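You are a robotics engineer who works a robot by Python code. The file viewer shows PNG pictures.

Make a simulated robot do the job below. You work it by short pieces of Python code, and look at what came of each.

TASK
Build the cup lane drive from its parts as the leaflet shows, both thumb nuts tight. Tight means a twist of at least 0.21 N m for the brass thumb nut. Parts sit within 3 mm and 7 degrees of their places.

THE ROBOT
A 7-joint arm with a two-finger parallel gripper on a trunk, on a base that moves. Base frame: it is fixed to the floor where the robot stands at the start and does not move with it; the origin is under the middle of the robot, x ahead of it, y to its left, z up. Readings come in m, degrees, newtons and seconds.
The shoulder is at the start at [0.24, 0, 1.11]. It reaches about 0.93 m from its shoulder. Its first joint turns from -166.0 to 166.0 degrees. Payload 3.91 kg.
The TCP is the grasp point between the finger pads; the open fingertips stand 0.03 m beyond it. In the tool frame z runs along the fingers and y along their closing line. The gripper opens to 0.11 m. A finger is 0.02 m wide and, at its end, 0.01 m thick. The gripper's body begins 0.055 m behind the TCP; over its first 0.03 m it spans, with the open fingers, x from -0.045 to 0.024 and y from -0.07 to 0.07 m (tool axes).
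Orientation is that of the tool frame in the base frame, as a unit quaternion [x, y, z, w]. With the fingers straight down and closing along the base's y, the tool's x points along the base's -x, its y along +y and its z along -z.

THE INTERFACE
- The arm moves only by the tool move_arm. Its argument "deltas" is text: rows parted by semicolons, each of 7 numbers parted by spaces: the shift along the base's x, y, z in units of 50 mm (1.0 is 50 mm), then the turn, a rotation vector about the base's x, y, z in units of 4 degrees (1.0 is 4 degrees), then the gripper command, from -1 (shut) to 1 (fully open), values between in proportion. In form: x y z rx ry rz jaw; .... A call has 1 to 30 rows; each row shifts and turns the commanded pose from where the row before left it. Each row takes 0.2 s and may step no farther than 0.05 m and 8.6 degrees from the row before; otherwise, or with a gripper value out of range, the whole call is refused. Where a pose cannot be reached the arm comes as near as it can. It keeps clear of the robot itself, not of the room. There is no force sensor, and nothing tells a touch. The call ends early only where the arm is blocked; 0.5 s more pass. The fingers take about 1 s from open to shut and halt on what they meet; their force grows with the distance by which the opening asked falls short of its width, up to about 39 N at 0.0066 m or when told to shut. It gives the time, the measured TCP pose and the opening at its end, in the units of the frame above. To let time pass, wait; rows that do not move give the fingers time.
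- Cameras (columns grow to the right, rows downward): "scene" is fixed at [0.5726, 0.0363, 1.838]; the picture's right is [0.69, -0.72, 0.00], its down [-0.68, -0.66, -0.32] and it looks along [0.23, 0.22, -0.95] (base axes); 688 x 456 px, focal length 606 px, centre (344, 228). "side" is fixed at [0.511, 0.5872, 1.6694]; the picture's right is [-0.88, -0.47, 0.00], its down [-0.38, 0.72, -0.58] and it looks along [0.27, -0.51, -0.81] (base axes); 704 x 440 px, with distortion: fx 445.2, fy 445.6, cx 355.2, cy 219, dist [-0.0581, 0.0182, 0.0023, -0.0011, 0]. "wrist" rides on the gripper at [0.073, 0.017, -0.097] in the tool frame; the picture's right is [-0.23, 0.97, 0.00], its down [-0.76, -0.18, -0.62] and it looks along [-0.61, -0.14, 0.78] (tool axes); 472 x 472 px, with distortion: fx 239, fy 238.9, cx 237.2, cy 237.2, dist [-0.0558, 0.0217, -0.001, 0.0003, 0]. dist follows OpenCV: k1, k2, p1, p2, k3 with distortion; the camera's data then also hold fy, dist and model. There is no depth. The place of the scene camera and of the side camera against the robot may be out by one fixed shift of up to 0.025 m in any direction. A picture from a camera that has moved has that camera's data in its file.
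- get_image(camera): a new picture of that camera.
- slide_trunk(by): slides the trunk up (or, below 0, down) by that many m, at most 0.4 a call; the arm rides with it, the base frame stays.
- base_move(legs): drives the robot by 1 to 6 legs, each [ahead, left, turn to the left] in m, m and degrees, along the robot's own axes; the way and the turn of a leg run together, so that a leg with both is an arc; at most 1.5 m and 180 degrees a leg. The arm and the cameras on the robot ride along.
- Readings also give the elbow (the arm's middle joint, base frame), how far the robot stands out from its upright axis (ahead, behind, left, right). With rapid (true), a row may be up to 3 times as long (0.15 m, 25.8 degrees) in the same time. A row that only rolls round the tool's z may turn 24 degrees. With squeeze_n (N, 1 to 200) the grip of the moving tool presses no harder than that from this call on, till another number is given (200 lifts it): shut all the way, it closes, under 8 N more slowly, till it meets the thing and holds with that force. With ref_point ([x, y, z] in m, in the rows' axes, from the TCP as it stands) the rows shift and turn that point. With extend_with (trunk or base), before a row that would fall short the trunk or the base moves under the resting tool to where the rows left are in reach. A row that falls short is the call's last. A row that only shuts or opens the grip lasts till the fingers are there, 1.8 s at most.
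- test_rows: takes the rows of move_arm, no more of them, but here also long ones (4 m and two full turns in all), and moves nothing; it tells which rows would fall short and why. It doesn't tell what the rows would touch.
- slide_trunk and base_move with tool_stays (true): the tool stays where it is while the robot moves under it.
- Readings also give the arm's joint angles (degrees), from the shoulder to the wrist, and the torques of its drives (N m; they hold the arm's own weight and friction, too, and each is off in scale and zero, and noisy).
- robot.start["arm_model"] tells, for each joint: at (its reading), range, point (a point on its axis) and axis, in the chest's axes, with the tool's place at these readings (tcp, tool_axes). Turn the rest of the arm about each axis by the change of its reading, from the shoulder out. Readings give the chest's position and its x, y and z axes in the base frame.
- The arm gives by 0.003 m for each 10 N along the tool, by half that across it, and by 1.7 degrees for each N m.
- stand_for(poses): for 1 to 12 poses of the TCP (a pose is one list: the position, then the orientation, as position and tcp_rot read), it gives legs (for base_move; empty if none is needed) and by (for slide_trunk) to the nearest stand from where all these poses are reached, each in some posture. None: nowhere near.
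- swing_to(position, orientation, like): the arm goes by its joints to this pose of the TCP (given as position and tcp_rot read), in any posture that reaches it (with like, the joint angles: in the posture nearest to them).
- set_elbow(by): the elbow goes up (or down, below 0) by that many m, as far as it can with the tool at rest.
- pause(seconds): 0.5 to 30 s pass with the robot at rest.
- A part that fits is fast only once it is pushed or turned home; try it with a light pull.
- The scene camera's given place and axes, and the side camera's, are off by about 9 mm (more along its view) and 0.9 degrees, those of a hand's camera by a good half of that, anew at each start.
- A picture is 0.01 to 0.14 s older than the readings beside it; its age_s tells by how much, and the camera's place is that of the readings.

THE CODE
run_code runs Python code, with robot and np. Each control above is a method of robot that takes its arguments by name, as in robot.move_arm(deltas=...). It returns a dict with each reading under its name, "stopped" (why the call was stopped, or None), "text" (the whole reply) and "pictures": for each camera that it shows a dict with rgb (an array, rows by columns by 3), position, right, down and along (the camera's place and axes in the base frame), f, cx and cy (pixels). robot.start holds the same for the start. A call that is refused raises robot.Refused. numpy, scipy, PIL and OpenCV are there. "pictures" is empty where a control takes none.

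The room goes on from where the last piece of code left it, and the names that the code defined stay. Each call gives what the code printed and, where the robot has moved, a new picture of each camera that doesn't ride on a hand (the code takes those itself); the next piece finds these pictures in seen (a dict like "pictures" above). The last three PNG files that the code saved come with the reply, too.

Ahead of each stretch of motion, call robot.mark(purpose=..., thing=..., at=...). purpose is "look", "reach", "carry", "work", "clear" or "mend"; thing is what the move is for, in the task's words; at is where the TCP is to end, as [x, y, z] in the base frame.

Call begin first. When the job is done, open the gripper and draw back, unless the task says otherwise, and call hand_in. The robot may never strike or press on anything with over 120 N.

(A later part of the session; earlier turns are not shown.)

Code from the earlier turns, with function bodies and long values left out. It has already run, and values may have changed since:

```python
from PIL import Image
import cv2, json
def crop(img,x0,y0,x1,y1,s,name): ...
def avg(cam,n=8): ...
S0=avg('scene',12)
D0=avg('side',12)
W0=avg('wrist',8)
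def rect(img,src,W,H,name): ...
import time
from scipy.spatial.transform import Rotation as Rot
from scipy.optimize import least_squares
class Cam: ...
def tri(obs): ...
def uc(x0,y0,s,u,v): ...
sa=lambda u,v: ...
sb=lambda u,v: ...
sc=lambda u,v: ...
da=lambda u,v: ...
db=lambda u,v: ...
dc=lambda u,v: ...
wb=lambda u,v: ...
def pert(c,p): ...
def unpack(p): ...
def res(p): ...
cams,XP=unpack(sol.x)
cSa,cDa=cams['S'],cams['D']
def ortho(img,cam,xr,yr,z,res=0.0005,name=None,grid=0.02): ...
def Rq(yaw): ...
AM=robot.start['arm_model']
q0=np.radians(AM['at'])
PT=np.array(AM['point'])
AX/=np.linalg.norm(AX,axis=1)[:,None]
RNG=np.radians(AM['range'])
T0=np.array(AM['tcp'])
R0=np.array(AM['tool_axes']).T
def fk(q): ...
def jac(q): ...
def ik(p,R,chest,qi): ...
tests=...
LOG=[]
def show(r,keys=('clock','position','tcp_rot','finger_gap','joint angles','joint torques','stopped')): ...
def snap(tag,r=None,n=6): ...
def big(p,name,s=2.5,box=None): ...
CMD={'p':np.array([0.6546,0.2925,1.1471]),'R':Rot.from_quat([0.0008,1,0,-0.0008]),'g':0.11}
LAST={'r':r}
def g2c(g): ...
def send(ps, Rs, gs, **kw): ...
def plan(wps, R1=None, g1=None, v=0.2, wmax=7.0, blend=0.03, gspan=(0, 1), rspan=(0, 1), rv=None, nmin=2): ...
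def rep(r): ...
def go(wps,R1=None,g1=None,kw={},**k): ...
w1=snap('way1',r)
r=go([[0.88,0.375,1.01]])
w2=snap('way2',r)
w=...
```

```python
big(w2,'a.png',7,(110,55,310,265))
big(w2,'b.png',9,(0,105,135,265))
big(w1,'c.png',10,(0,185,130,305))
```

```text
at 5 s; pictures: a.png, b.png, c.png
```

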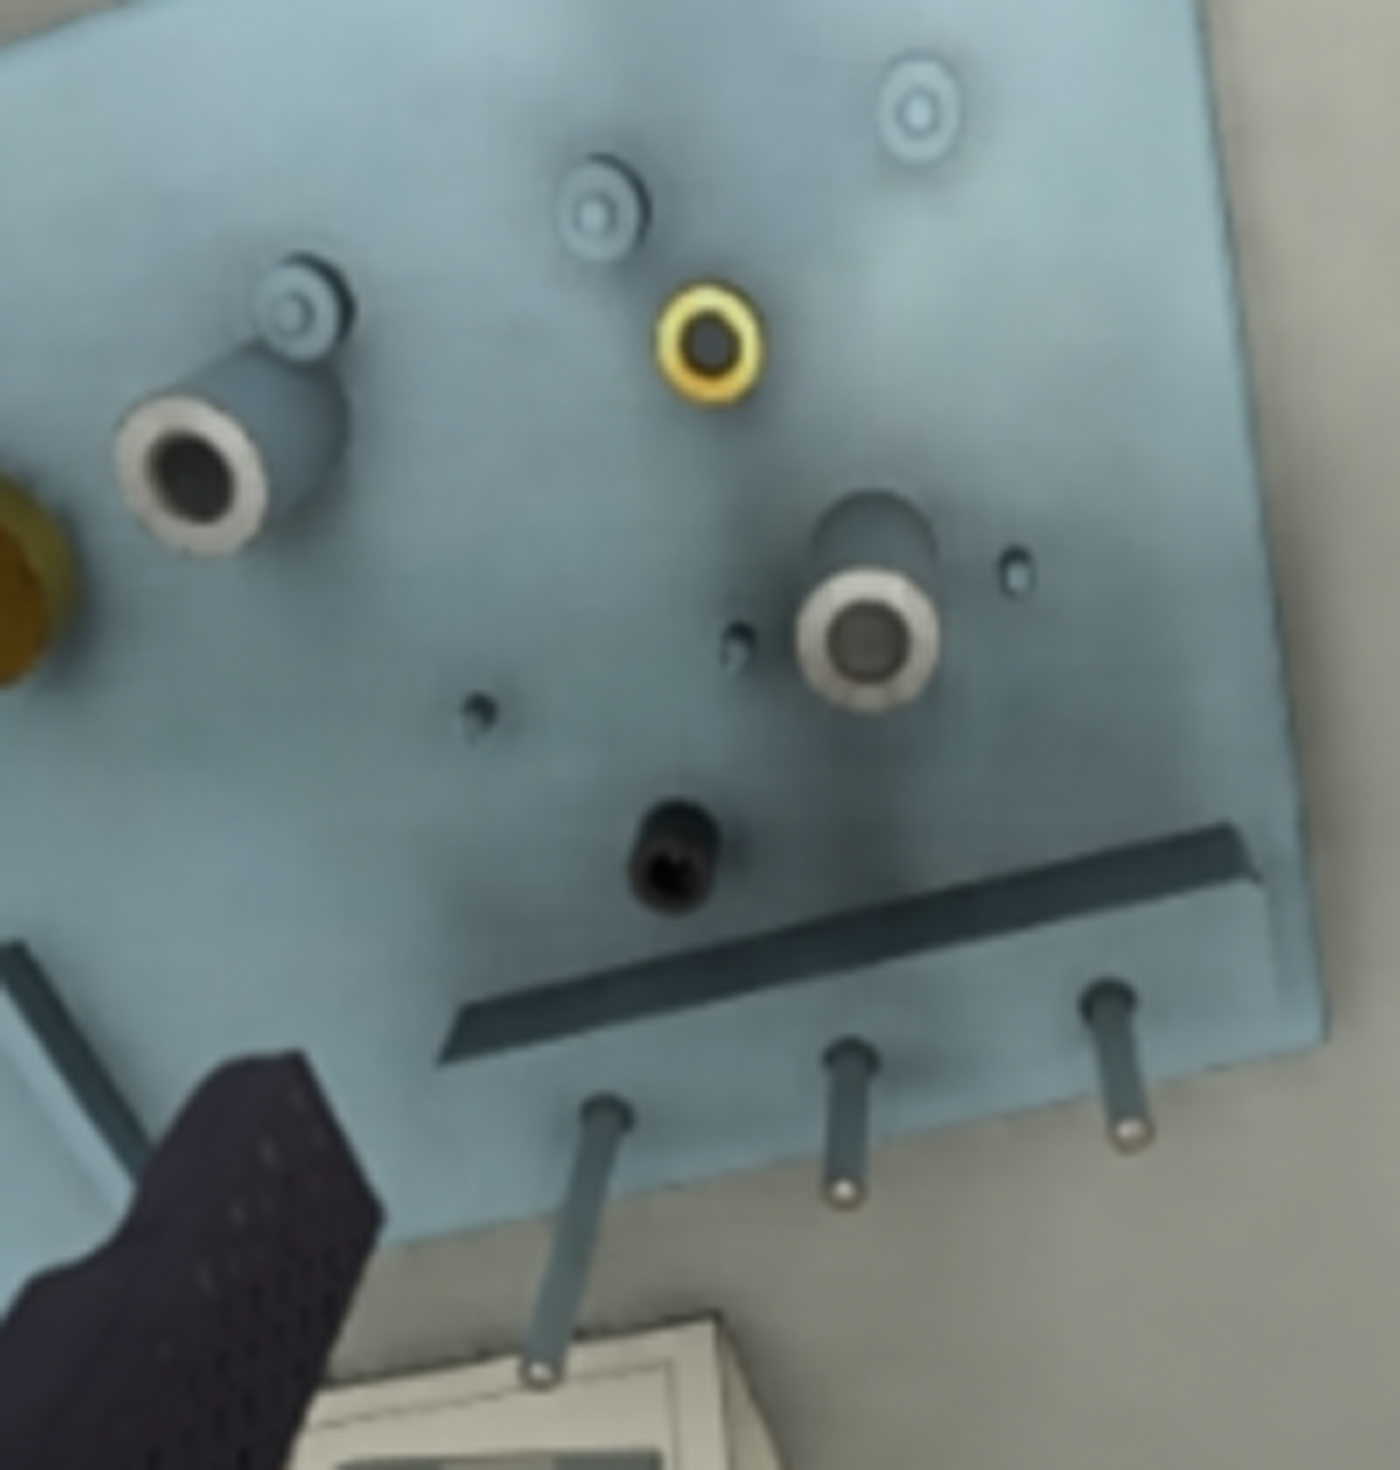

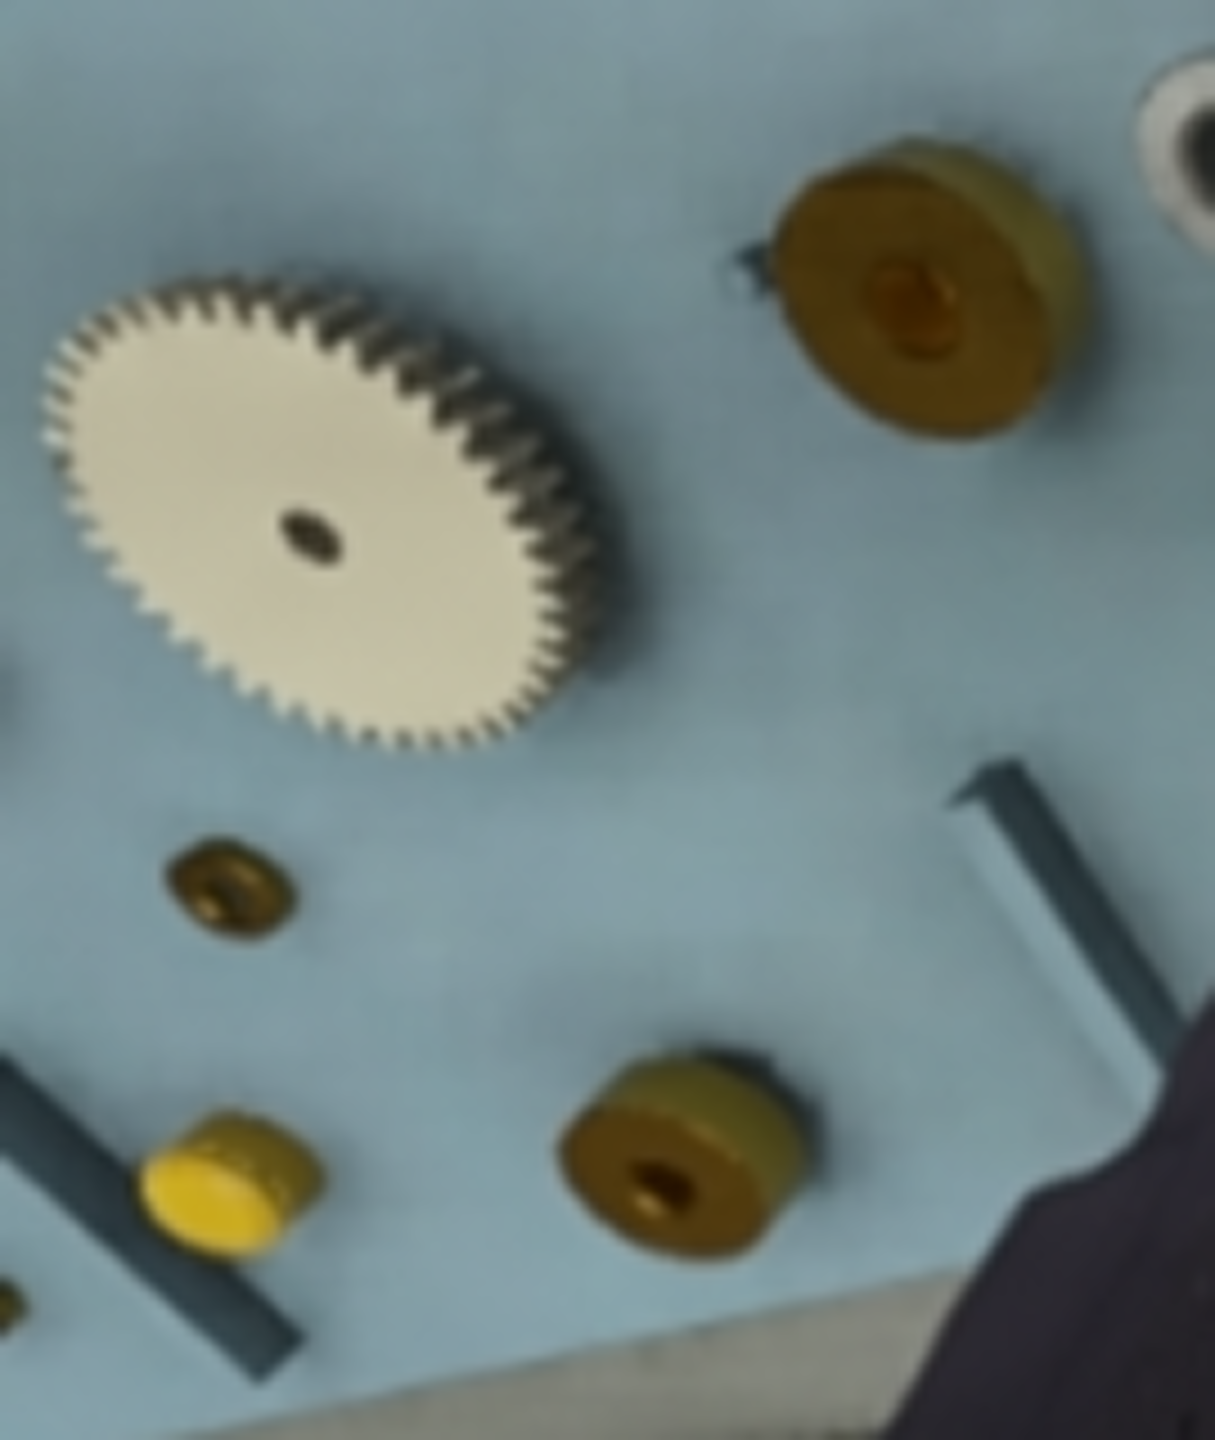

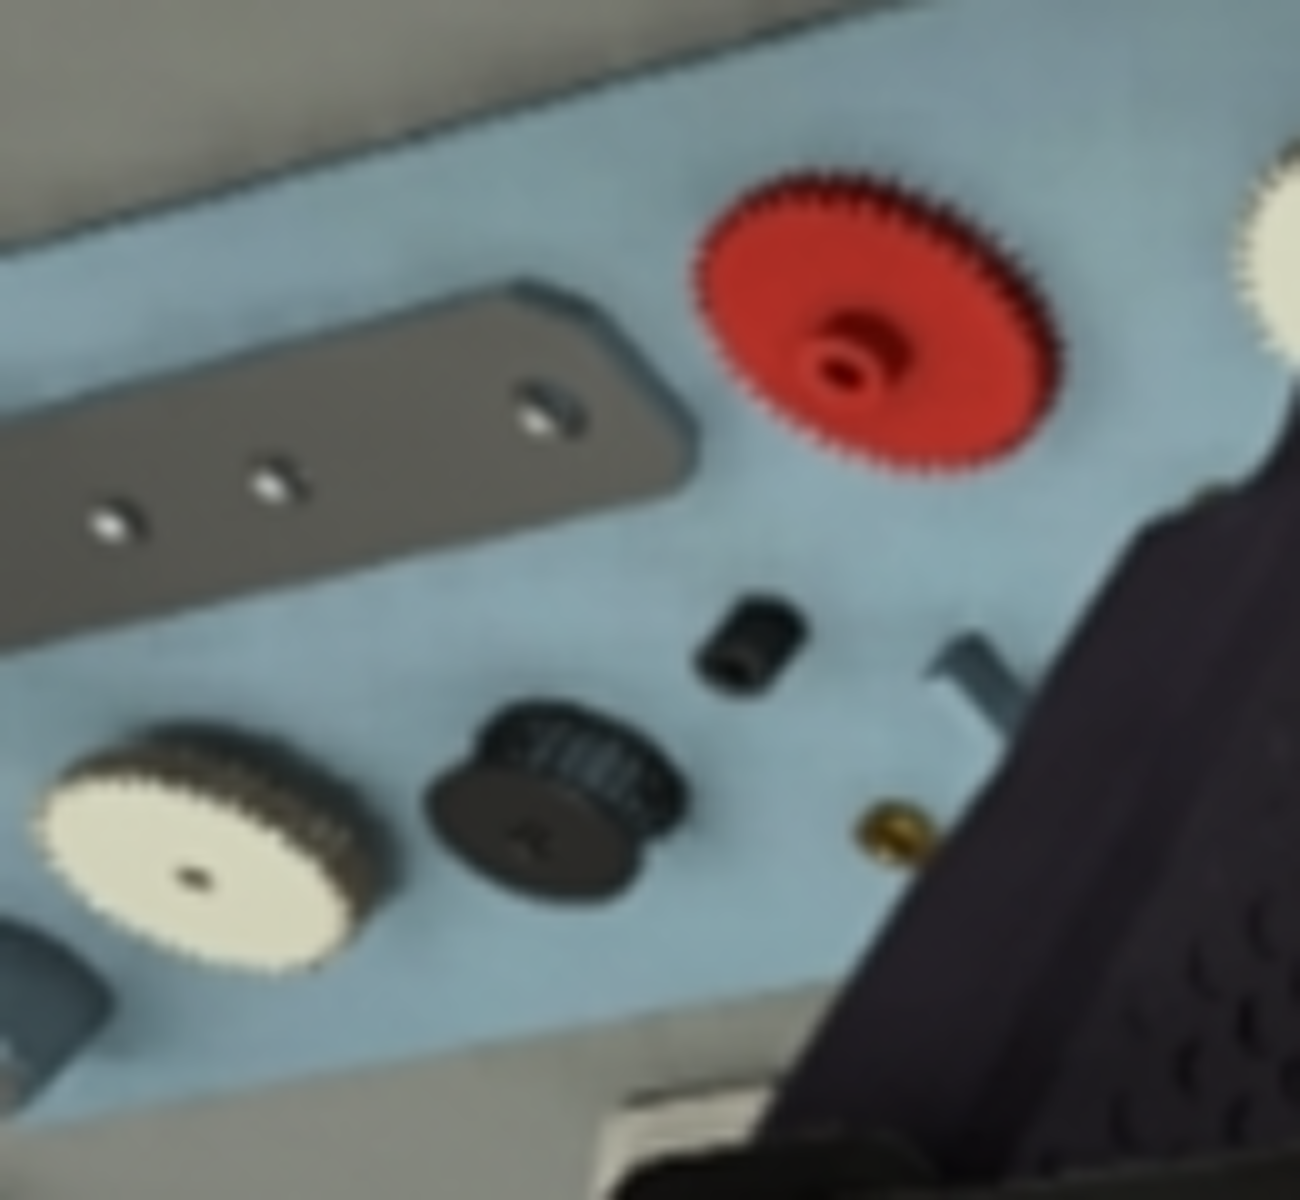

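```python
from scipy.ndimage import map_coordinates, gaussian_filter1d
import scipy.sparse as sp
class Rec(dict):
    def __getitem__(s,k): s.used.add(k); return dict.__getitem__(s,k)
P={}; PRI={}
def par(k,v,sig=0.003,keep=False):
    if not(keep and k in P): P[k]=float(v)
    PRI[k]=(float(v),sig)
def deps(f):
    r=Rec(P); r.used=set(); f(r); return sorted(r.used)
def E(x):
    if callable(x): return x
    if isinstance(x,str): return lambda P:P[x]
    return lambda P:x
def add(*a): 
    fs=[E(x) for x in a]; return lambda P:sum(f(P) for f in fs)
def neg(a):
    f=E(a); return lambda P:-f(P)
OBJ={}
def obj(name,frame='world',t0=-1,t1=1e9):
    OBJ[name]=dict(name=name,frame=frame,t0=t0,t1=t1,prims=[],solids=[],tilt=None); return OBJ[name]
def XY(xy):
    if callable(xy): return xy
    return lambda P:np.array([P[xy+'.x'],P[xy+'.y']])
def circ(o,xy,z,r,zo=None,kind='top',w=1.0,arc=None):
    o['prims'].append(dict(t='circ',xy=XY(xy),z=E(z),r=E(r),zo=None if zo is None else E(zo),kind=kind,w=w,arc=arc))
def sil(o,xy,z0,z1,r,w=1.0): o['prims'].append(dict(t='sil',xy=XY(xy),z0=E(z0),z1=E(z1),r=E(r),w=w))
def line(o,f,depth=None,w=1.0): o['prims'].append(dict(t='line',f=f,depth=depth,w=w))
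def solid(o,xy,z0,z1,r): o['solids'].append(dict(t='cyl',xy=XY(xy),z0=E(z0),z1=E(z1),r=E(r)))
def box(o,f): o['solids'].append(dict(t='box',f=f))
def cyl(o,xy,z0,z1,r,ri=None,top=True,side=True,bot=True,w=1.0,wb=0.5):
    if top: circ(o,xy,z1,r,z0,'top',w)
    if ri is not None: circ(o,xy,z1,ri,None,'hole',w)
    if side: sil(o,xy,z0,z1,r,w)
    if bot: circ(o,xy,z0,r,z1,'bot',w*wb)
    solid(o,xy,z0,z1,r)
def tl(o,P,X):
    if o['tilt'] is None: return X
    tx,ty,z0=o['tilt'](P); X=X.copy(); dz=X[:,2]-z0; X[:,0]+=tx*dz; X[:,1]+=ty*dz; return X
def ppts(o,pr,P,s):
    if pr['t']=='circ':
        c=pr['xy'](P); r=pr['r'](P); X=np.stack([c[0]+r*np.cos(s),c[1]+r*np.sin(s),np.full_like(s,pr['z'](P))],-1)
    elif pr['t']=='sil':
        c=pr['xy'](P); r=pr['r'](P); z0=pr['z0'](P); z1=pr['z1'](P)
        X=np.stack([c[0]+r*np.cos(s[:,0]),c[1]+r*np.sin(s[:,0]),z0+(z1-z0)*s[:,1]],-1)
    else:
        A,B=pr['f'](P); X=A+(B-A)*s[:,None]
    return tl(o,P,X)
# hand-eye
Rt=[Rot.from_quat(w['quat']) for w in LOG]
HE_R=Rot.from_matrix([Cam(w).R@R.as_matrix() for w,R in zip(LOG,Rt)]).mean().as_matrix()
HE_C=np.array([0.0733,0.0171,-0.0975]); print(HE_R)
for k in 'xyz': par('he.'+k,0,0.003); par('he.r'+k,0,0.008)
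par('he.f',0,0.001); par('he.cx',0,0.3); par('he.cy',0,0.3)
CW=Cam(W0)
def p6(P,n): return np.array([P[n+'.'+k] for k in('x','y','z','rx','ry','rz')])
def camtool(P):
    c=CW.copy(); p=p6(P,'he'); c.C=HE_C+p[:3]; c.R=HE_R@Rot.from_rotvec(p[3:]).as_matrix().T
    c.fx=CW.fx*(1+P['he.f']); c.fy=CW.fy*(1+P['he.f']); c.cx=CW.cx+P['he.cx']; c.cy=CW.cy+P['he.cy']; return c
def toolpose(v,P=P):
    p=p6(P,v['n']); return v['p0']+p[:3],Rot.from_rotvec(p[3:]).as_matrix()@v['R0']
def vcam(v,P=P,frame='world'):
    if v['kind']=='fix': return pert(v['c0'],p6(P,v['cn']))
    c=camtool(P)
    if frame=='tool': return c
    p,R=toolpose(v,P); c.C=p+R@c.C; c.R=c.R@R.T; return c
VIEWS=[]
def addwrist(w,t=None,sp_=0.0006,sr=0.002):
    n='v%d'%len(VIEWS); c=Cam(w); Rc=c.R.T@HE_R
    Rm=Rot.from_matrix([Rc,Rot.from_quat(w['quat']).as_matrix()]).mean().as_matrix()
    p0=0.5*(w['tcp']+c.C-Rc@HE_C)
    v=dict(kind='wrist',n=n,img=w['f32'].astype(np.float32),rgb=w['rgb'],p0=p0,R0=Rm,gap=w['gap'],t=len(VIEWS) if t is None else t,w=w,tag=w.get('tag'))
    for k in 'xyz': par(n+'.'+k,0,sp_); par(n+'.r'+k,0,sr)
    VIEWS.append(v); return v
def addfix(pic,c0,cn,t=None):
    v=dict(kind='fix',n='v%d'%len(VIEWS),cn=cn,c0=c0,img=pic['f32'].astype(np.float32),rgb=pic['rgb'],t=len(VIEWS) if t is None else t,tag=cn)
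    if cn+'.x' not in P:
        for k in 'xyz': par(cn+'.'+k,0,0.012); par(cn+'.r'+k,0,0.012)
    VIEWS.append(v); return v
def hitcyl(X,C,c,r,z0,z1):
    d=C-X; dz=np.where(np.abs(d[:,2])<1e-9,1e-9,d[:,2])
    ta=(z0-X[:,2])/dz; tb=(z1-X[:,2])/dz; lo=np.maximum(np.minimum(ta,tb),0); hi=np.minimum(np.maximum(ta,tb),1)
    q=X[:,:2]-c; t=np.clip(-(q*d[:,:2]).sum(1)/np.maximum((d[:,:2]**2).sum(1),1e-12),lo,np.maximum(hi,lo))
    return (hi>lo)&(np.linalg.norm(q+d[:,:2]*t[:,None],axis=1)<r)
def hitbox(X,C,c,h,ang):
    R=Rot.from_euler('z',ang).as_matrix(); x=(X-c)@R; d=(C-X)@R; d=np.where(np.abs(d)<1e-9,1e-9,d)
    ta=(-h-x)/d; tb=(h-x)/d
    return np.minimum(np.maximum(ta,tb).min(1),1)>np.maximum(np.minimum(ta,tb).max(1),0)
def fingerboxes(g):
    out=[]
    for s in(-1,1):
        out.append((np.array([0,s*(g/2+0.005),0.0175]),np.array([0.010,0.005,0.0125])))
        out.append((np.array([0,s*(g/2+0.011),-0.025]),np.array([0.012,0.011,0.031])))
    return out
def live(v): return [o for o in OBJ.values() if o['t0']<=v['t']<=o['t1'] and not(o['frame']=='tool' and v['kind']=='fix')]
def visible(v,o,X,objs,SOL):
    # X in o's frame
    fr={}
    if v['kind']=='wrist':
        p,R=toolpose(v)
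        fr['tool']=X if o['frame']=='tool' else (X-p)@R
        fr['world']=X if o['frame']=='world' else X@R.T+p
    else: fr['world']=X
    Cs={f:vcam(v,P,f).C for f in fr}
    vis=np.ones(len(X),bool)
    for (oo,kind,a) in SOL:
        m=-0.0003 if oo is o else 0.0008
        f=oo['frame']
        if kind=='cyl': vis&=~hitcyl(fr[f],Cs[f],a[0],a[1]+m,a[2]-min(m,0),a[3]+min(m,0))
        else: vis&=~hitbox(fr[f],Cs[f],a[0],a[1]+m,a[2])
    if v['kind']=='wrist' and o['name']!='fingers':
        for c,h in fingerboxes(v['gap']): vis&=~hitbox(fr['tool'],Cs['tool'],c,h+0.0008,0)
    return vis
def sample(v,only=None,step=1.5):
    objs=live(v); SOL=[]
    for o in objs:
        for s in o['solids']:
            if s['t']=='cyl': SOL.append((o,'cyl',(s['xy'](P),s['r'](P),s['z0'](P),s['z1'](P))))
            else: SOL.append((o,'box',s['f'](P)))
    H,W=v['img'].shape[:2]; out=[]
    for o in objs:
        if only is not None and o['name'] not in only: continue
        cam=vcam(v,P,o['frame']); items=[]
        for pr in o['prims']:
            if pr['t']=='circ':
                c=pr['xy'](P); d=np.linalg.norm(np.r_[c,pr['z'](P)]-cam.C); n=int(max(10,2*np.pi*pr['r'](P)/d*cam.fx/step))
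                s=np.arange(n)*2*np.pi/n; s2=s+1e-3
            elif pr['t']=='sil':
                c=pr['xy'](P); q=cam.C[:2]-c; D=np.linalg.norm(q); r=pr['r'](P)
                if D<r*1.3: continue
                a0=np.arctan2(q[1],q[0]); da_=np.arccos(r/D)
                L=np.linalg.norm(cam.proj(np.r_[c,pr['z0'](P)])-cam.proj(np.r_[c,pr['z1'](P)]))
                if not(2.5<L<2000): continue
                n=int(max(2,L/step)); t=(np.arange(n)+0.5)/n; t=t[(t*L>1.0)&((1-t)*L>1.0)]
                if len(t)==0: continue
                s=np.array([(a0+sg*da_,x) for sg in(-1,1) for x in t]); s2=s+[0,1e-3]
            else:
                A,B=pr['f'](P); L=np.linalg.norm(A-B)/np.linalg.norm((A+B)/2-cam.C)*cam.fx
                n=int(max(2,L/step/1.5)); s=(np.arange(n)+0.5)/n; s=s[(s*L>1.5)&((1-s)*L>1.5)]; s2=s+1e-4
                if len(s)==0: continue
            X=ppts(o,pr,P,s); q=(X-cam.C)@cam.R.T
            ok=(q[:,2]>0.02)&(np.hypot(q[:,0],q[:,1])<1.6*q[:,2])
            uv=cam.proj(X); tg=cam.proj(ppts(o,pr,P,s2))-uv; tg/=np.linalg.norm(tg,axis=1)[:,None]+1e-15
            nr=np.stack([tg[:,1],-tg[:,0]],-1)
            ok&=(uv[:,0]>4)&(uv[:,0]<W-5)&(uv[:,1]>4)&(uv[:,1]<H-5)
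            if v['kind']=='wrist': ok&=uv[:,1]<308-(uv[:,0]-62)*0.14-np.where((uv[:,0]<95)|(uv[:,0]>415),14,5)
            if v.get('mask') is not None: ok&=v['mask'](uv)
            if not ok.any(): continue
            if pr['t']=='circ':
                ctr=np.r_[pr['xy'](P),pr['z'](P)]; outw=cam.proj(X+(X-ctr)*0.01)-uv; nr*=np.sign((nr*outw).sum(1))[:,None]
                if pr['zo'] is not None:
                    X2=X.copy(); X2[:,2]=pr['zo'](P); wd=((cam.proj(X2)-uv)*nr).sum(1)
                    ok&=((wd<0.3)|(wd>2.5)) if pr['kind']=='top' else (wd<-2.0)
                if pr['arc'] is not None:
                    q=cam.C[:2]-ctr[:2]; cs=(np.cos(s)*q[0]+np.sin(s)*q[1])/np.linalg.norm(q); ok&=(cs>=pr['arc'][0])&(cs<=pr['arc'][1])
            elif pr['t']=='line' and pr['depth'] is not None:
                A,B=pr['f'](P); ow=np.cross(B-A,[0,0,1.]); ow/=np.linalg.norm(ow)
                nr*=np.sign((nr*(cam.proj(X+ow*1e-4)-uv)).sum(1))[:,None]
                wd=((cam.proj(X-[0,0,pr['depth']])-uv)*nr).sum(1); ok&=(wd<0.2)|(wd>3)
            if ok.any(): items.append(dict(o=o,pr=pr,s=s[ok],uv=uv[ok],n=nr[ok],X=X[ok]))
        if not items: continue
        vis=visible(v,o,np.concatenate([i['X'] for i in items]),objs,SOL); k=0
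        for i in items:
            m=vis[k:k+len(i['X'])]; k+=len(m)
            if m.any():
                for key in('s','uv','n','X'): i[key]=i[key][m]
                out.append(i)
    return out
def findedges(v,items,rad):
    if not items: return
    if 'coef' not in v:
        from scipy.ndimage import spline_filter
        v['coef']=[spline_filter(v['img'][...,c],3,output=np.float32) for c in range(3)]
    uv=np.concatenate([i['uv'] for i in items]); n=np.concatenate([i['n'] for i in items])
    ts=np.arange(-rad-1.5,rad+1.51,0.25); pts=uv[:,None,:]+n[:,None,:]*ts[None,:,None]
    prof=np.stack([map_coordinates(v['coef'][c],[pts[...,1],pts[...,0]],order=3,prefilter=False,mode='nearest') for c in range(3)],-1)
    g=np.linalg.norm(gaussian_filter1d(prof,1.6,axis=1,order=1,mode='nearest')*4,axis=2)
    pk=(g[:,1:-1]>=g[:,:-2])&(g[:,1:-1]>g[:,2:])&(np.abs(ts[1:-1])<=rad)
    sc_=np.where(pk,g[:,1:-1]*np.exp(-0.5*(ts[1:-1]/(rad*0.7))**2),0); j=sc_.argmax(1)+1; I=np.arange(len(j))
    a,b,c=g[I,j-1],g[I,j],g[I,j+1]; off=ts[j]+0.25*0.5*(a-c)/np.minimum(a-2*b+c,-1e-9)
    wt=np.where(sc_.max(1)>0,np.clip((b-4)/16,0,1),0); off=np.where(wt>0,off,0); k=0
    for i in items:
        m=len(i['uv']); i['e']=i['uv']+i['n']*off[k:k+m,None]; i['wt']=wt[k:k+m]*i['pr']['w']; i['off']=off[k:k+m]; k+=m
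CONS=[]
def fit(views,free=None,rads=(3,2,1.5,1.5),only=None,sig=0.35,verbose=True,cov=False):
    for rad in rads:
        data=[]
        for v in views:
            it=sample(v,only); findedges(v,it,rad); v['items']=it
            for i in it:
                i['dp']=deps(lambda Q:ppts(i['o'],i['pr'],Q,i['s']))
            v['dp']={f:deps(lambda Q:vcam(v,Q,f)) for f in (('world','tool') if v['kind']=='wrist' else ('world',))}
        ks=set()
        for v in views:
            for i in v['items']: ks|=set(i['dp'])|set(v['dp'][i['o']['frame']])
        if free is not None: ks={k for k in ks if free(k)}
        ks=sorted(ks); ix={k:j for j,k in enumerate(ks)}; N=len(ks)
        for inner in range(3):
            Hm=np.zeros((N,N)); bv=np.zeros(N); allr=[]
            for v in views:
                cm={f:vcam(v,P,f) for f in v['dp']}; cd={}
                for f in v['dp']:
                    cd[f]=[]
                    for k in v['dp'][f]:
                        if k in ix: x=P[k]; P[k]=x+1e-6; cd[f].append((k,vcam(v,P,f))); P[k]=x
                for i in v['items']:
                    f=i['o']['frame']; X=ppts(i['o'],i['pr'],P,i['s']); uv=cm[f].proj(X); r=((uv-i['e'])*i['n']).sum(1); i['r']=r
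                    J=[]; id_=[]
                    for k,c in cd[f]: J.append(((c.proj(X)-uv)*i['n']).sum(1)/1e-6); id_.append(ix[k])
                    for k in i['dp']:
                        if k in ix:
                            x=P[k]; P[k]=x+1e-6; J.append(((cm[f].proj(ppts(i['o'],i['pr'],P,i['s']))-uv)*i['n']).sum(1)/1e-6); P[k]=x; id_.append(ix[k])
                    allr.append(r[i['wt']>0.3])
                    if not J: continue
                    J=np.array(J); c0=0.25*rad; w=i['wt']/(1+(r/c0)**2)/sig**2*(0.4 if v['kind']=='fix' else 1)/(1+len(r)/40)
                    Hm[np.ix_(id_,id_)]+=(J*w)@J.T; bv[id_]-=(J*w)@r
            for k in ks:
                mu,s=PRI[k]; Hm[ix[k],ix[k]]+=1/s**2; bv[ix[k]]-=(P[k]-mu)/s**2
            for f in CONS:
                dk=[k for k in deps(f) if k in ix]
                if not dk: continue
                r=np.atleast_1d(f(P)); J=[]
                for k in dk: x=P[k]; P[k]=x+1e-6; J.append((np.atleast_1d(f(P))-r)/1e-6); P[k]=x
                J=np.array(J); id_=[ix[k] for k in dk]; Hm[np.ix_(id_,id_)]+=J@J.T; bv[id_]-=J@r
            dx=np.linalg.solve(Hm,bv)
            for k in ks: P[k]+=dx[ix[k]]
        allr=np.concatenate(allr)
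        if verbose: print('rad',rad,'n',len(allr),'mad px',round(float(np.median(np.abs(allr))*1.48),3),'N',N)
    global SD
    SD=dict(zip(ks,np.sqrt(np.diag(np.linalg.inv(Hm)))))
def overlay(v,name,s=4,box=None,edges=False,only=None):
    H,W=v['img'].shape[:2]; box=box or (0,0,W,H if v['kind']=='fix' else 310)
    a=cv2.resize(v['rgb'][box[1]:box[3],box[0]:box[2]],None,fx=s,fy=s,interpolation=cv2.INTER_CUBIC)
    it=sample(v,only)
    if edges: findedges(v,it,1.5)
    for i in it:
        for u in (i['uv']-box[:2]+0.5)*s-0.5: cv2.circle(a,(int(u[0]*16),int(u[1]*16)),16,(255,0,255) if i['o']['frame']=='world' else (0,255,0),-1,cv2.LINE_AA,4)
        if edges:
            for u in (i['e'][i['wt']>0.2]-box[:2]+0.5)*s-0.5: cv2.circle(a,(int(u[0]*16),int(u[1]*16)),12,(255,255,0),-1,cv2.LINE_AA,4)
    if name: Image.fromarray(a).save(name)
    return a
def pp(pref):
    print('  '.join('%s=%.2f(%.2f)'%(k,P[k]*1000,SD.get(k,0)*1000) for k in P if any(k.startswith(x) for x in pref.split())))
# ---------- model
par('pl.x',0.6635); par('pl.y',0.3073); par('pl.a',np.radians(4.27),0.02); par('pl.z',0.8817,0.01)
par('pl.L',0.1255); par('pl.W',0.045); par('pl.c',0.008); par('pl.s',0.0995); par('pl.h2',-0.0118); par('pl.d',0.0335); par('pl.rh',0.0038); par('pl.rs',0.0038); par('pl.hs',0.0585)
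def plxy(s,t=0.0):
    s=E(s); t=E(t)
    return lambda P:np.array([P['pl.x']-np.sin(P['pl.a'])*s(P)+np.cos(P['pl.a'])*t(P),P['pl.y']+np.cos(P['pl.a'])*s(P)+np.sin(P['pl.a'])*t(P)])
SP={'h1':plxy(add('pl.h2','pl.d')),'h2':plxy('pl.h2'),'h3':plxy(add('pl.h2',neg('pl.d'))),'s1':plxy('pl.s'),'s2':plxy(neg('pl.s'))}
def octa(xyf,L,W,c):
    L,W,c=E(L),E(W),E(c)
    cs=[(lambda P:-L(P)+c(P),W),(lambda P:L(P)-c(P),W),(L,lambda P:W(P)-c(P)),(L,lambda P:c(P)-W(P)),(lambda P:L(P)-c(P),neg(W)),(lambda P:c(P)-L(P),neg(W)),(neg(L),lambda P:c(P)-W(P)),(neg(L),lambda P:W(P)-c(P))]
    return [xyf(a,b) for a,b in cs]
def poly(o,cs,z,depth,w=1.0):
    z=E(z)
    for a,b in zip(cs,cs[1:]+cs[:1]): line(o,lambda P,a=a,b=b:(np.r_[a(P),z(P)],np.r_[b(P),z(P)]),depth,w)
o=obj('plate'); poly(o,octa(plxy,'pl.L','pl.W','pl.c'),'pl.z',0.015)
for h in('h1','h2','h3'): circ(obj(h),SP[h],'pl.z','pl.rh',None,'hole')
for s in('s1','s2'): cyl(obj(s),SP[s],'pl.z',add('pl.z','pl.hs'),'pl.rs',top=False,bot=False)
par('mat.x',0.8833);par('mat.y',0.0955);par('mat.a',np.radians(1.83),0.02);par('mat.z',0.8683,0.01);par('mat.L',0.3313);par('mat.W',0.0884)
def matxy(s,t):
    s=E(s); t=E(t)
    return lambda P:np.array([P['mat.x']-np.sin(P['mat.a'])*s(P)+np.cos(P['mat.a'])*t(P),P['mat.y']+np.cos(P['mat.a'])*s(P)+np.sin(P['mat.a'])*t(P)])
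poly(obj('mat'),[matxy(neg('mat.L'),'mat.W'),matxy('mat.L','mat.W'),matxy('mat.L',neg('mat.W')),matxy(neg('mat.L'),neg('mat.W'))],'mat.z',0.003,0.5)
for k,v in {'post.h':0.0377,'post.r':0.009,'post.ri':0.005,'wash.h':0.0047,'wash.r':0.007,'wash.ri':0.0038,'blk.h':0.015,'blk.r':0.006,'blk.ri':0.0035,'nut.z':0.0183,'nut.h':0.012,'nut.r':0.014,'nut.ri':0.0048,
 'gw.z':0.0192,'gw.r':0.0255,'gw.ri':0.0031,'red.h':0.0182,'red.t':0.008,'red.r':0.025,'red.rh':0.0065,'cap.z':0.0143,'cap.r':0.009,'pul.h':0.017,'pul.r':0.0175,'ax.r':0.003,'ax.zs':0.055,'ax.zl':0.081,'rack.h':0.0203,'rack.rh':0.0042}.items(): par(k,v,0.002)
mz=lambda k:add('mat.z',k)
def place(n,key=None): X=XP[key or n]; par(n+'.x',X[0],0.01); par(n+'.y',X[1],0.01); return obj(n)
for n in('post1','post2'): cyl(place(n),n,'mat.z',mz('post.h'),'post.r','post.ri',wb=0.2)
for n in('wash1','wash2','wash3'): cyl(place(n),n,'mat.z',mz('wash.h'),'wash.r','wash.ri')
for n in('blk1','blk2','blk3'): cyl(place(n),n,'mat.z',mz('blk.h'),'blk.r')
for n in('nut1','nut2'): cyl(place(n),n,add('mat.z','nut.z',neg('nut.h')),mz('nut.z'),'nut.r','nut.ri',wb=0.2)
for n in('gw1','gw2'):
    o=place(n); circ(o,n,mz('gw.z'),'gw.ri',None,'hole'); solid(o,n,'mat.z',mz('gw.z'),0.027)
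o=place('red'); circ(o,'red',mz('red.h'),'gw.ri',None,'hole'); solid(o,'red','mat.z',mz('red.t'),0.026); solid(o,'red','mat.z',mz('red.h'),'red.rh')
cyl(place('cap'),'cap','mat.z',mz('cap.z'),'cap.r',bot=False)
cyl(place('pul','roller'),'pul','mat.z',mz('pul.h'),'pul.r',side=False)
for n,z in(('ax1','ax.zs'),('ax2','ax.zs'),('ax3','ax.zl')):
    o=place(n,n+'top'); cyl(o,n,mz('rack.h'),mz(z),'ax.r',top=False,bot=False); circ(o,n,mz(z),'ax.r',None,'top',0.5,arc=(-1,-0.2))
    par(n+'.tx',0,0.01); par(n+'.ty',0,0.01); o['tilt']=lambda P,n=n:(P[n+'.tx'],P[n+'.ty'],P['mat.z']+0.045)
o=obj('rack'); box(o,lambda P:(np.array([0.935,0.355,0.878]),np.array([0.016,0.066,0.0095]),np.radians(2)))
par('br.x',0.8424);par('br.y',-0.0757);par('br.a',np.radians(1.8),0.02);par('br.z',0.0085);par('br.L',0.115);par('br.W',0.02);par('br.c',0.008);par('br.rs',0.0052);par('br.rh',0.0045);par('br.rm',0.012);par('br.m',-0.0547)
def brxy(s,t=0.0,n='br'):
    s=E(s); t=E(t)
    return lambda P:np.array([P[n+'.x']-np.sin(P[n+'.a'])*s(P)+np.cos(P[n+'.a'])*t(P),P[n+'.y']+np.cos(P[n+'.a'])*s(P)+np.sin(P[n+'.a'])*t(P)])
o=obj('bridge'); poly(o,octa(brxy,'br.L','br.W','br.c'),mz('br.z'),0.008)
for s,rr in(('pl.s','br.rs'),(neg('pl.s'),'br.rs'),(neg('pl.h2'),'br.rh'),(add(neg('pl.h2'),'pl.d'),'br.rh'),(add(neg('pl.h2'),neg('pl.d')),'br.rh'),('br.m','br.rm')): circ(o,brxy(s),mz('br.z'),rr,None,'hole',0.3)
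o=place('motor'); par('mot.z',0.07); par('mot.r',0.0165); circ(o,'motor',mz('mot.z'),'mot.r',None,'top',0.5); solid(o,'motor','mat.z',mz('mot.z'),0.018)
vS=addfix(S0,cSa,'S'); vD=addfix(D0,cDa,'D')
W0.update(tcp=np.array(robot.start['position']),quat=np.array(robot.start['tcp_rot']),gap=0.11,tag='start')
addwrist(W0)
for w in LOG: addwrist(w)
t=time.time(); fit(VIEWS,rads=(4,3,2,1.5,1.5)); print(time.time()-t)
pp('he. pl. mat. post wash blk nut gw red cap pul ax br mot')
for v in VIEWS[2:]: pp(v['n']+'.')
overlay(VIEWS[5],'a.png',4,(0,0,330,300)); overlay(VIEWS[4],'b.png',4,(0,0,340,300)); overlay(vS,'c.png',3,(180,90,670,456))
```

```text
[[-0.2267  0.974  -0.0009]
 [-0.7605 -0.1777 -0.6245]
 [-0.6084 -0.1409  0.781 ]]
rad 4 n 3674 mad px 0.499 N 144
rad 3 n 3613 mad px 0.254 N 144
rad 2 n 3612 mad px 0.211 N 144
rad 1.5 n 3579 mad px 0.187 N 144
rad 1.5 n 3560 mad px 0.183 N 144
14.789114236831665
he.x=-0.27(1.40)  he.rx=7.08(1.32)  he.y=0.20(1.38)  he.ry=-3.18(1.62)  he.z=-0.27(2.63)  he.rz=-4.83(2.31)  he.f=0.15(0.88)  he.cx=15.67(250.82)  he.cy=3.53(261.69)  pl.x=663.46(1.32)  pl.y=307.43(1.32)  pl.a=75.73(2.29)  pl.z=880.24(2.72)  pl.L=124.62(0.27)  pl.W=44.85(0.11)  pl.c=8.03(0.21)  pl.s=99.63(0.23)  pl.h2=-11.96(0.10)  pl.d=33.57(0.11)  pl.rh=3.74(0.05)  pl.rs=3.72(0.05)  pl.hs=58.50(3.00)  mat.x=882.75(1.28)  mat.y=95.38(1.29)  mat.a=32.31(2.32)  mat.z=869.03(2.76)  mat.L=331.15(0.76)  mat.W=88.01(0.23)  post.h=36.24(0.31)  post.r=8.53(0.04)  post.ri=4.88(0.05)  wash.h=5.01(0.30)  wash.r=6.21(0.09)  wash.ri=4.06(0.08)  blk.h=12.44(0.33)  blk.r=6.16(0.08)  blk.ri=3.50(0.00)  nut.z=16.64(0.30)  nut.h=11.60(0.37)  nut.r=13.63(0.06)  nut.ri=4.38(0.10)  gw.z=17.04(0.36)  gw.r=25.50(0.00)  gw.ri=2.86(0.09)  red.h=20.55(0.71)  red.t=8.00(0.00)  red.r=25.00(0.00)  red.rh=6.50(0.00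)  cap.z=11.10(0.48)  cap.r=8.71(0.11)  pul.h=16.91(0.37)  pul.r=17.59(0.15)  ax.r=2.90(0.04)  ax.zs=55.50(0.54)  ax.zl=80.43(0.63)  post1.x=868.36(1.35)  post1.y=374.27(1.33)  post2.x=832.36(1.29)  post2.y=302.95(1.29)  wash1.x=837.43(1.33)  wash1.y=360.52(1.32)  wash2.x=886.53(1.28)  wash2.y=114.97(1.29)  wash3.x=938.43(1.40)  wash3.y=15.85(1.38)  blk1.x=902.28(1.34)  blk1.y=336.02(1.32)  blk2.x=890.19(1.33)  blk2.y=23.92(1.34)  blk3.x=890.75(1.52)  blk3.y=-177.68(1.53)  nut1.x=839.84(1.27)  nut1.y=255.22(1.27)  nut2.x=935.04(1.29)  nut2.y=155.27(1.30)  gw1.x=845.64(1.26)  gw1.y=175.78(1.28)  gw2.x=910.13(1.44)  gw2.y=-103.76(1.45)  red.x=839.48(1.37)  red.y=83.65(1.36)  cap.x=926.80(1.32)  cap.y=81.15(1.37)  pul.x=914.23(1.36)  pul.y=-33.58(1.37)  ax1.x=933.04(1.42)  ax1.y=395.12(1.37)  ax1.tx=0.53(9.54)  ax1.ty=-1.59(6.63)  ax2.x=934.22(1.39)  ax2.y=355.50(1.34)  ax2.tx=-1.25(9.41)  ax2.ty=1.88(6.61)  ax3.x=935.97(1.34)  ax3.y=315.58(1.32)  ax3.tx=0.04(7.96)  ax3.ty=0.02(4.86)  br.x=843.05(1.38)  br.y=-75.92(1.38)  br.a=32.15(2.91)  br.z=5.68(0.43)  br.L=115.42(0.40)  br.W=19.87(0.27)  br.c=8.13(0.65)  br.rs=3.83(0.44)  br.rh=4.71(0.24)  br.rm=12.34(0.33)  br.m=-55.23(0.51)  motor.x=936.87(1.69)  motor.y=-191.26(1.63)  mot.z=68.44(1.48)  mot.r=17.55(0.29)
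v2.x=-0.26(0.52)  v2.rx=1.04(1.52)  v2.y=0.18(0.52)  v2.ry=0.20(1.50)  v2.z=0.10(0.49)  v2.rz=0.11(1.32)
v3.x=0.01(0.39)  v3.rx=0.15(1.19)  v3.y=0.01(0.39)  v3.ry=0.59(1.30)  v3.z=-0.56(0.39)  v3.rz=0.26(1.09)
v4.x=0.28(0.37)  v4.rx=-0.76(1.18)  v4.y=-0.48(0.35)  v4.ry=-0.86(1.27)  v4.z=0.42(0.35)  v4.rz=-0.36(1.08)
v5.x=-0.02(0.47)  v5.rx=-0.89(1.29)  v5.y=0.30(0.46)  v5.ry=-0.10(1.52)  v5.z=0.04(0.42)  v5.rz=0.29(1.17)
at 5 s; pictures: a.png, b.png, c.png
```

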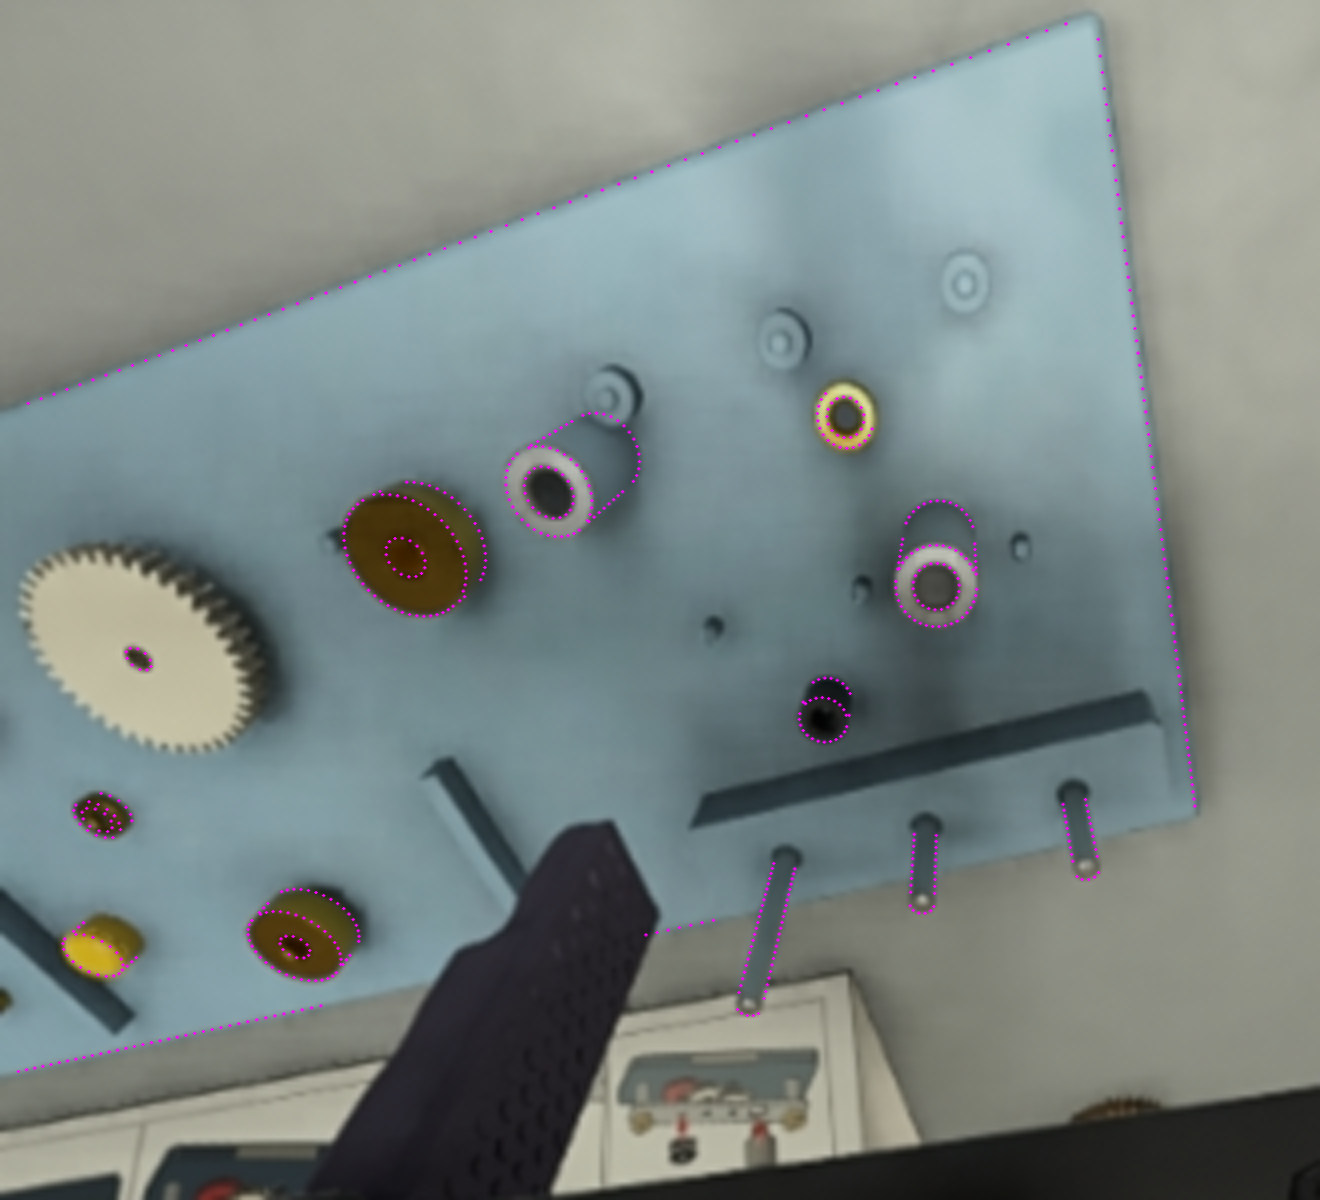

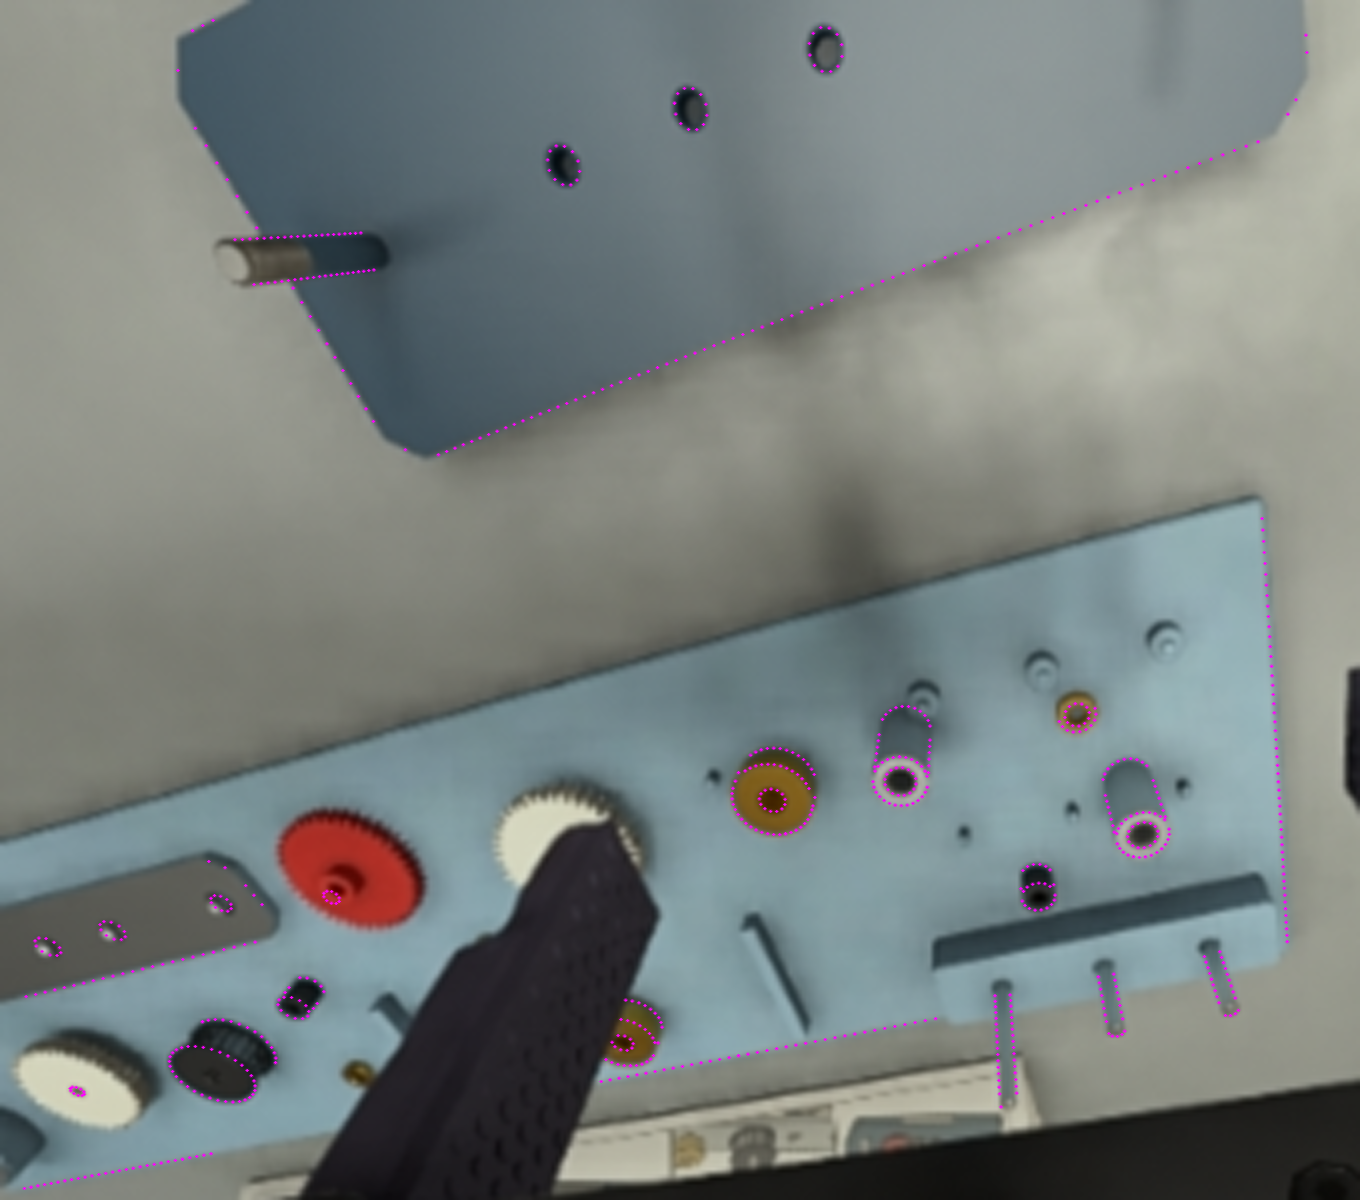

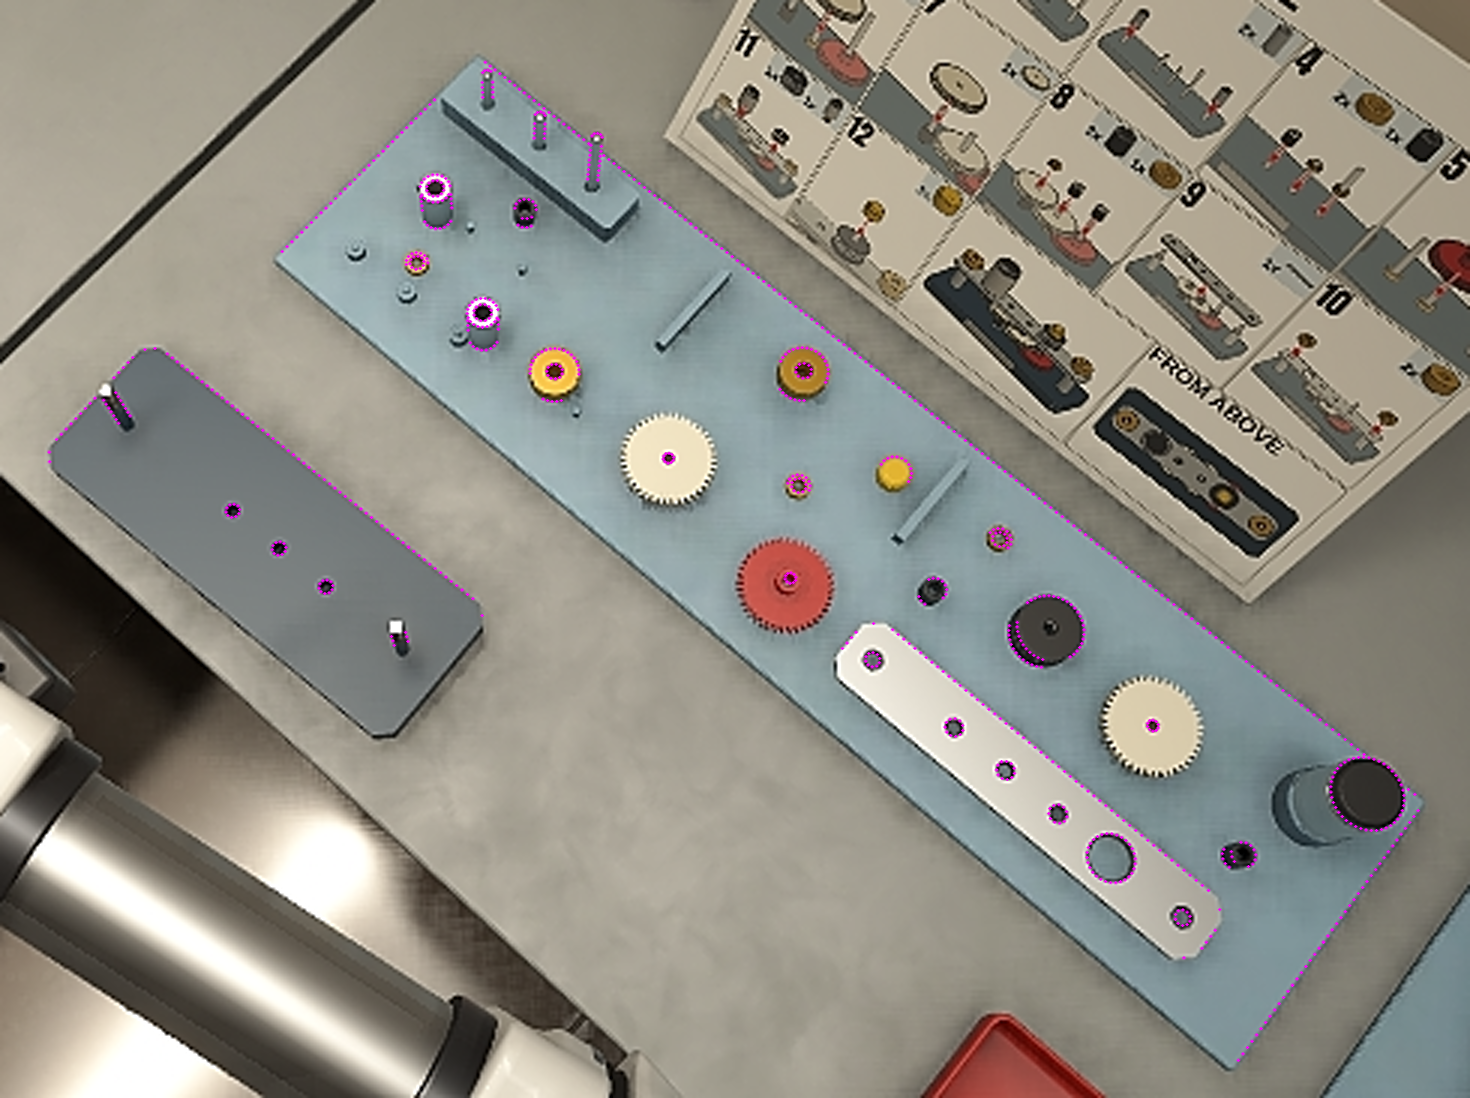

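```python
def drawtool(v,polys,box,s,name=None,col=(0,255,0)):
    a=cv2.resize(v['rgb'][box[1]:box[3],box[0]:box[2]],None,fx=s,fy=s,interpolation=cv2.INTER_CUBIC)
    a=(255*(a/255.)**0.6).astype(np.uint8)
    c=camtool(P)
    for pl in polys:
        pl=np.array(pl); X=np.concatenate([np.linspace(p,q,12) for p,q in zip(pl[:-1],pl[1:])])
        for u in (c.proj(X)-box[:2]+0.5)*s-0.5: cv2.circle(a,(int(u[0]*16),int(u[1]*16)),20,col,-1,cv2.LINE_AA,4)
    if name: Image.fromarray(a).save(name)
    return a
pad=lambda y:[(0.01,y,-0.02),(0.01,y,0.03),(-0.01,y,0.03),(-0.01,y,-0.02)]
v=VIEWS[4]
drawtool(VIEWS[5],[pad(-0.055)],(70,190,190,310),10,'a.png')
drawtool(v,[pad(0.055)],(325,150,455,280),10,'b.png')
```

```text
at 5 s; pictures: a.png, b.png
```

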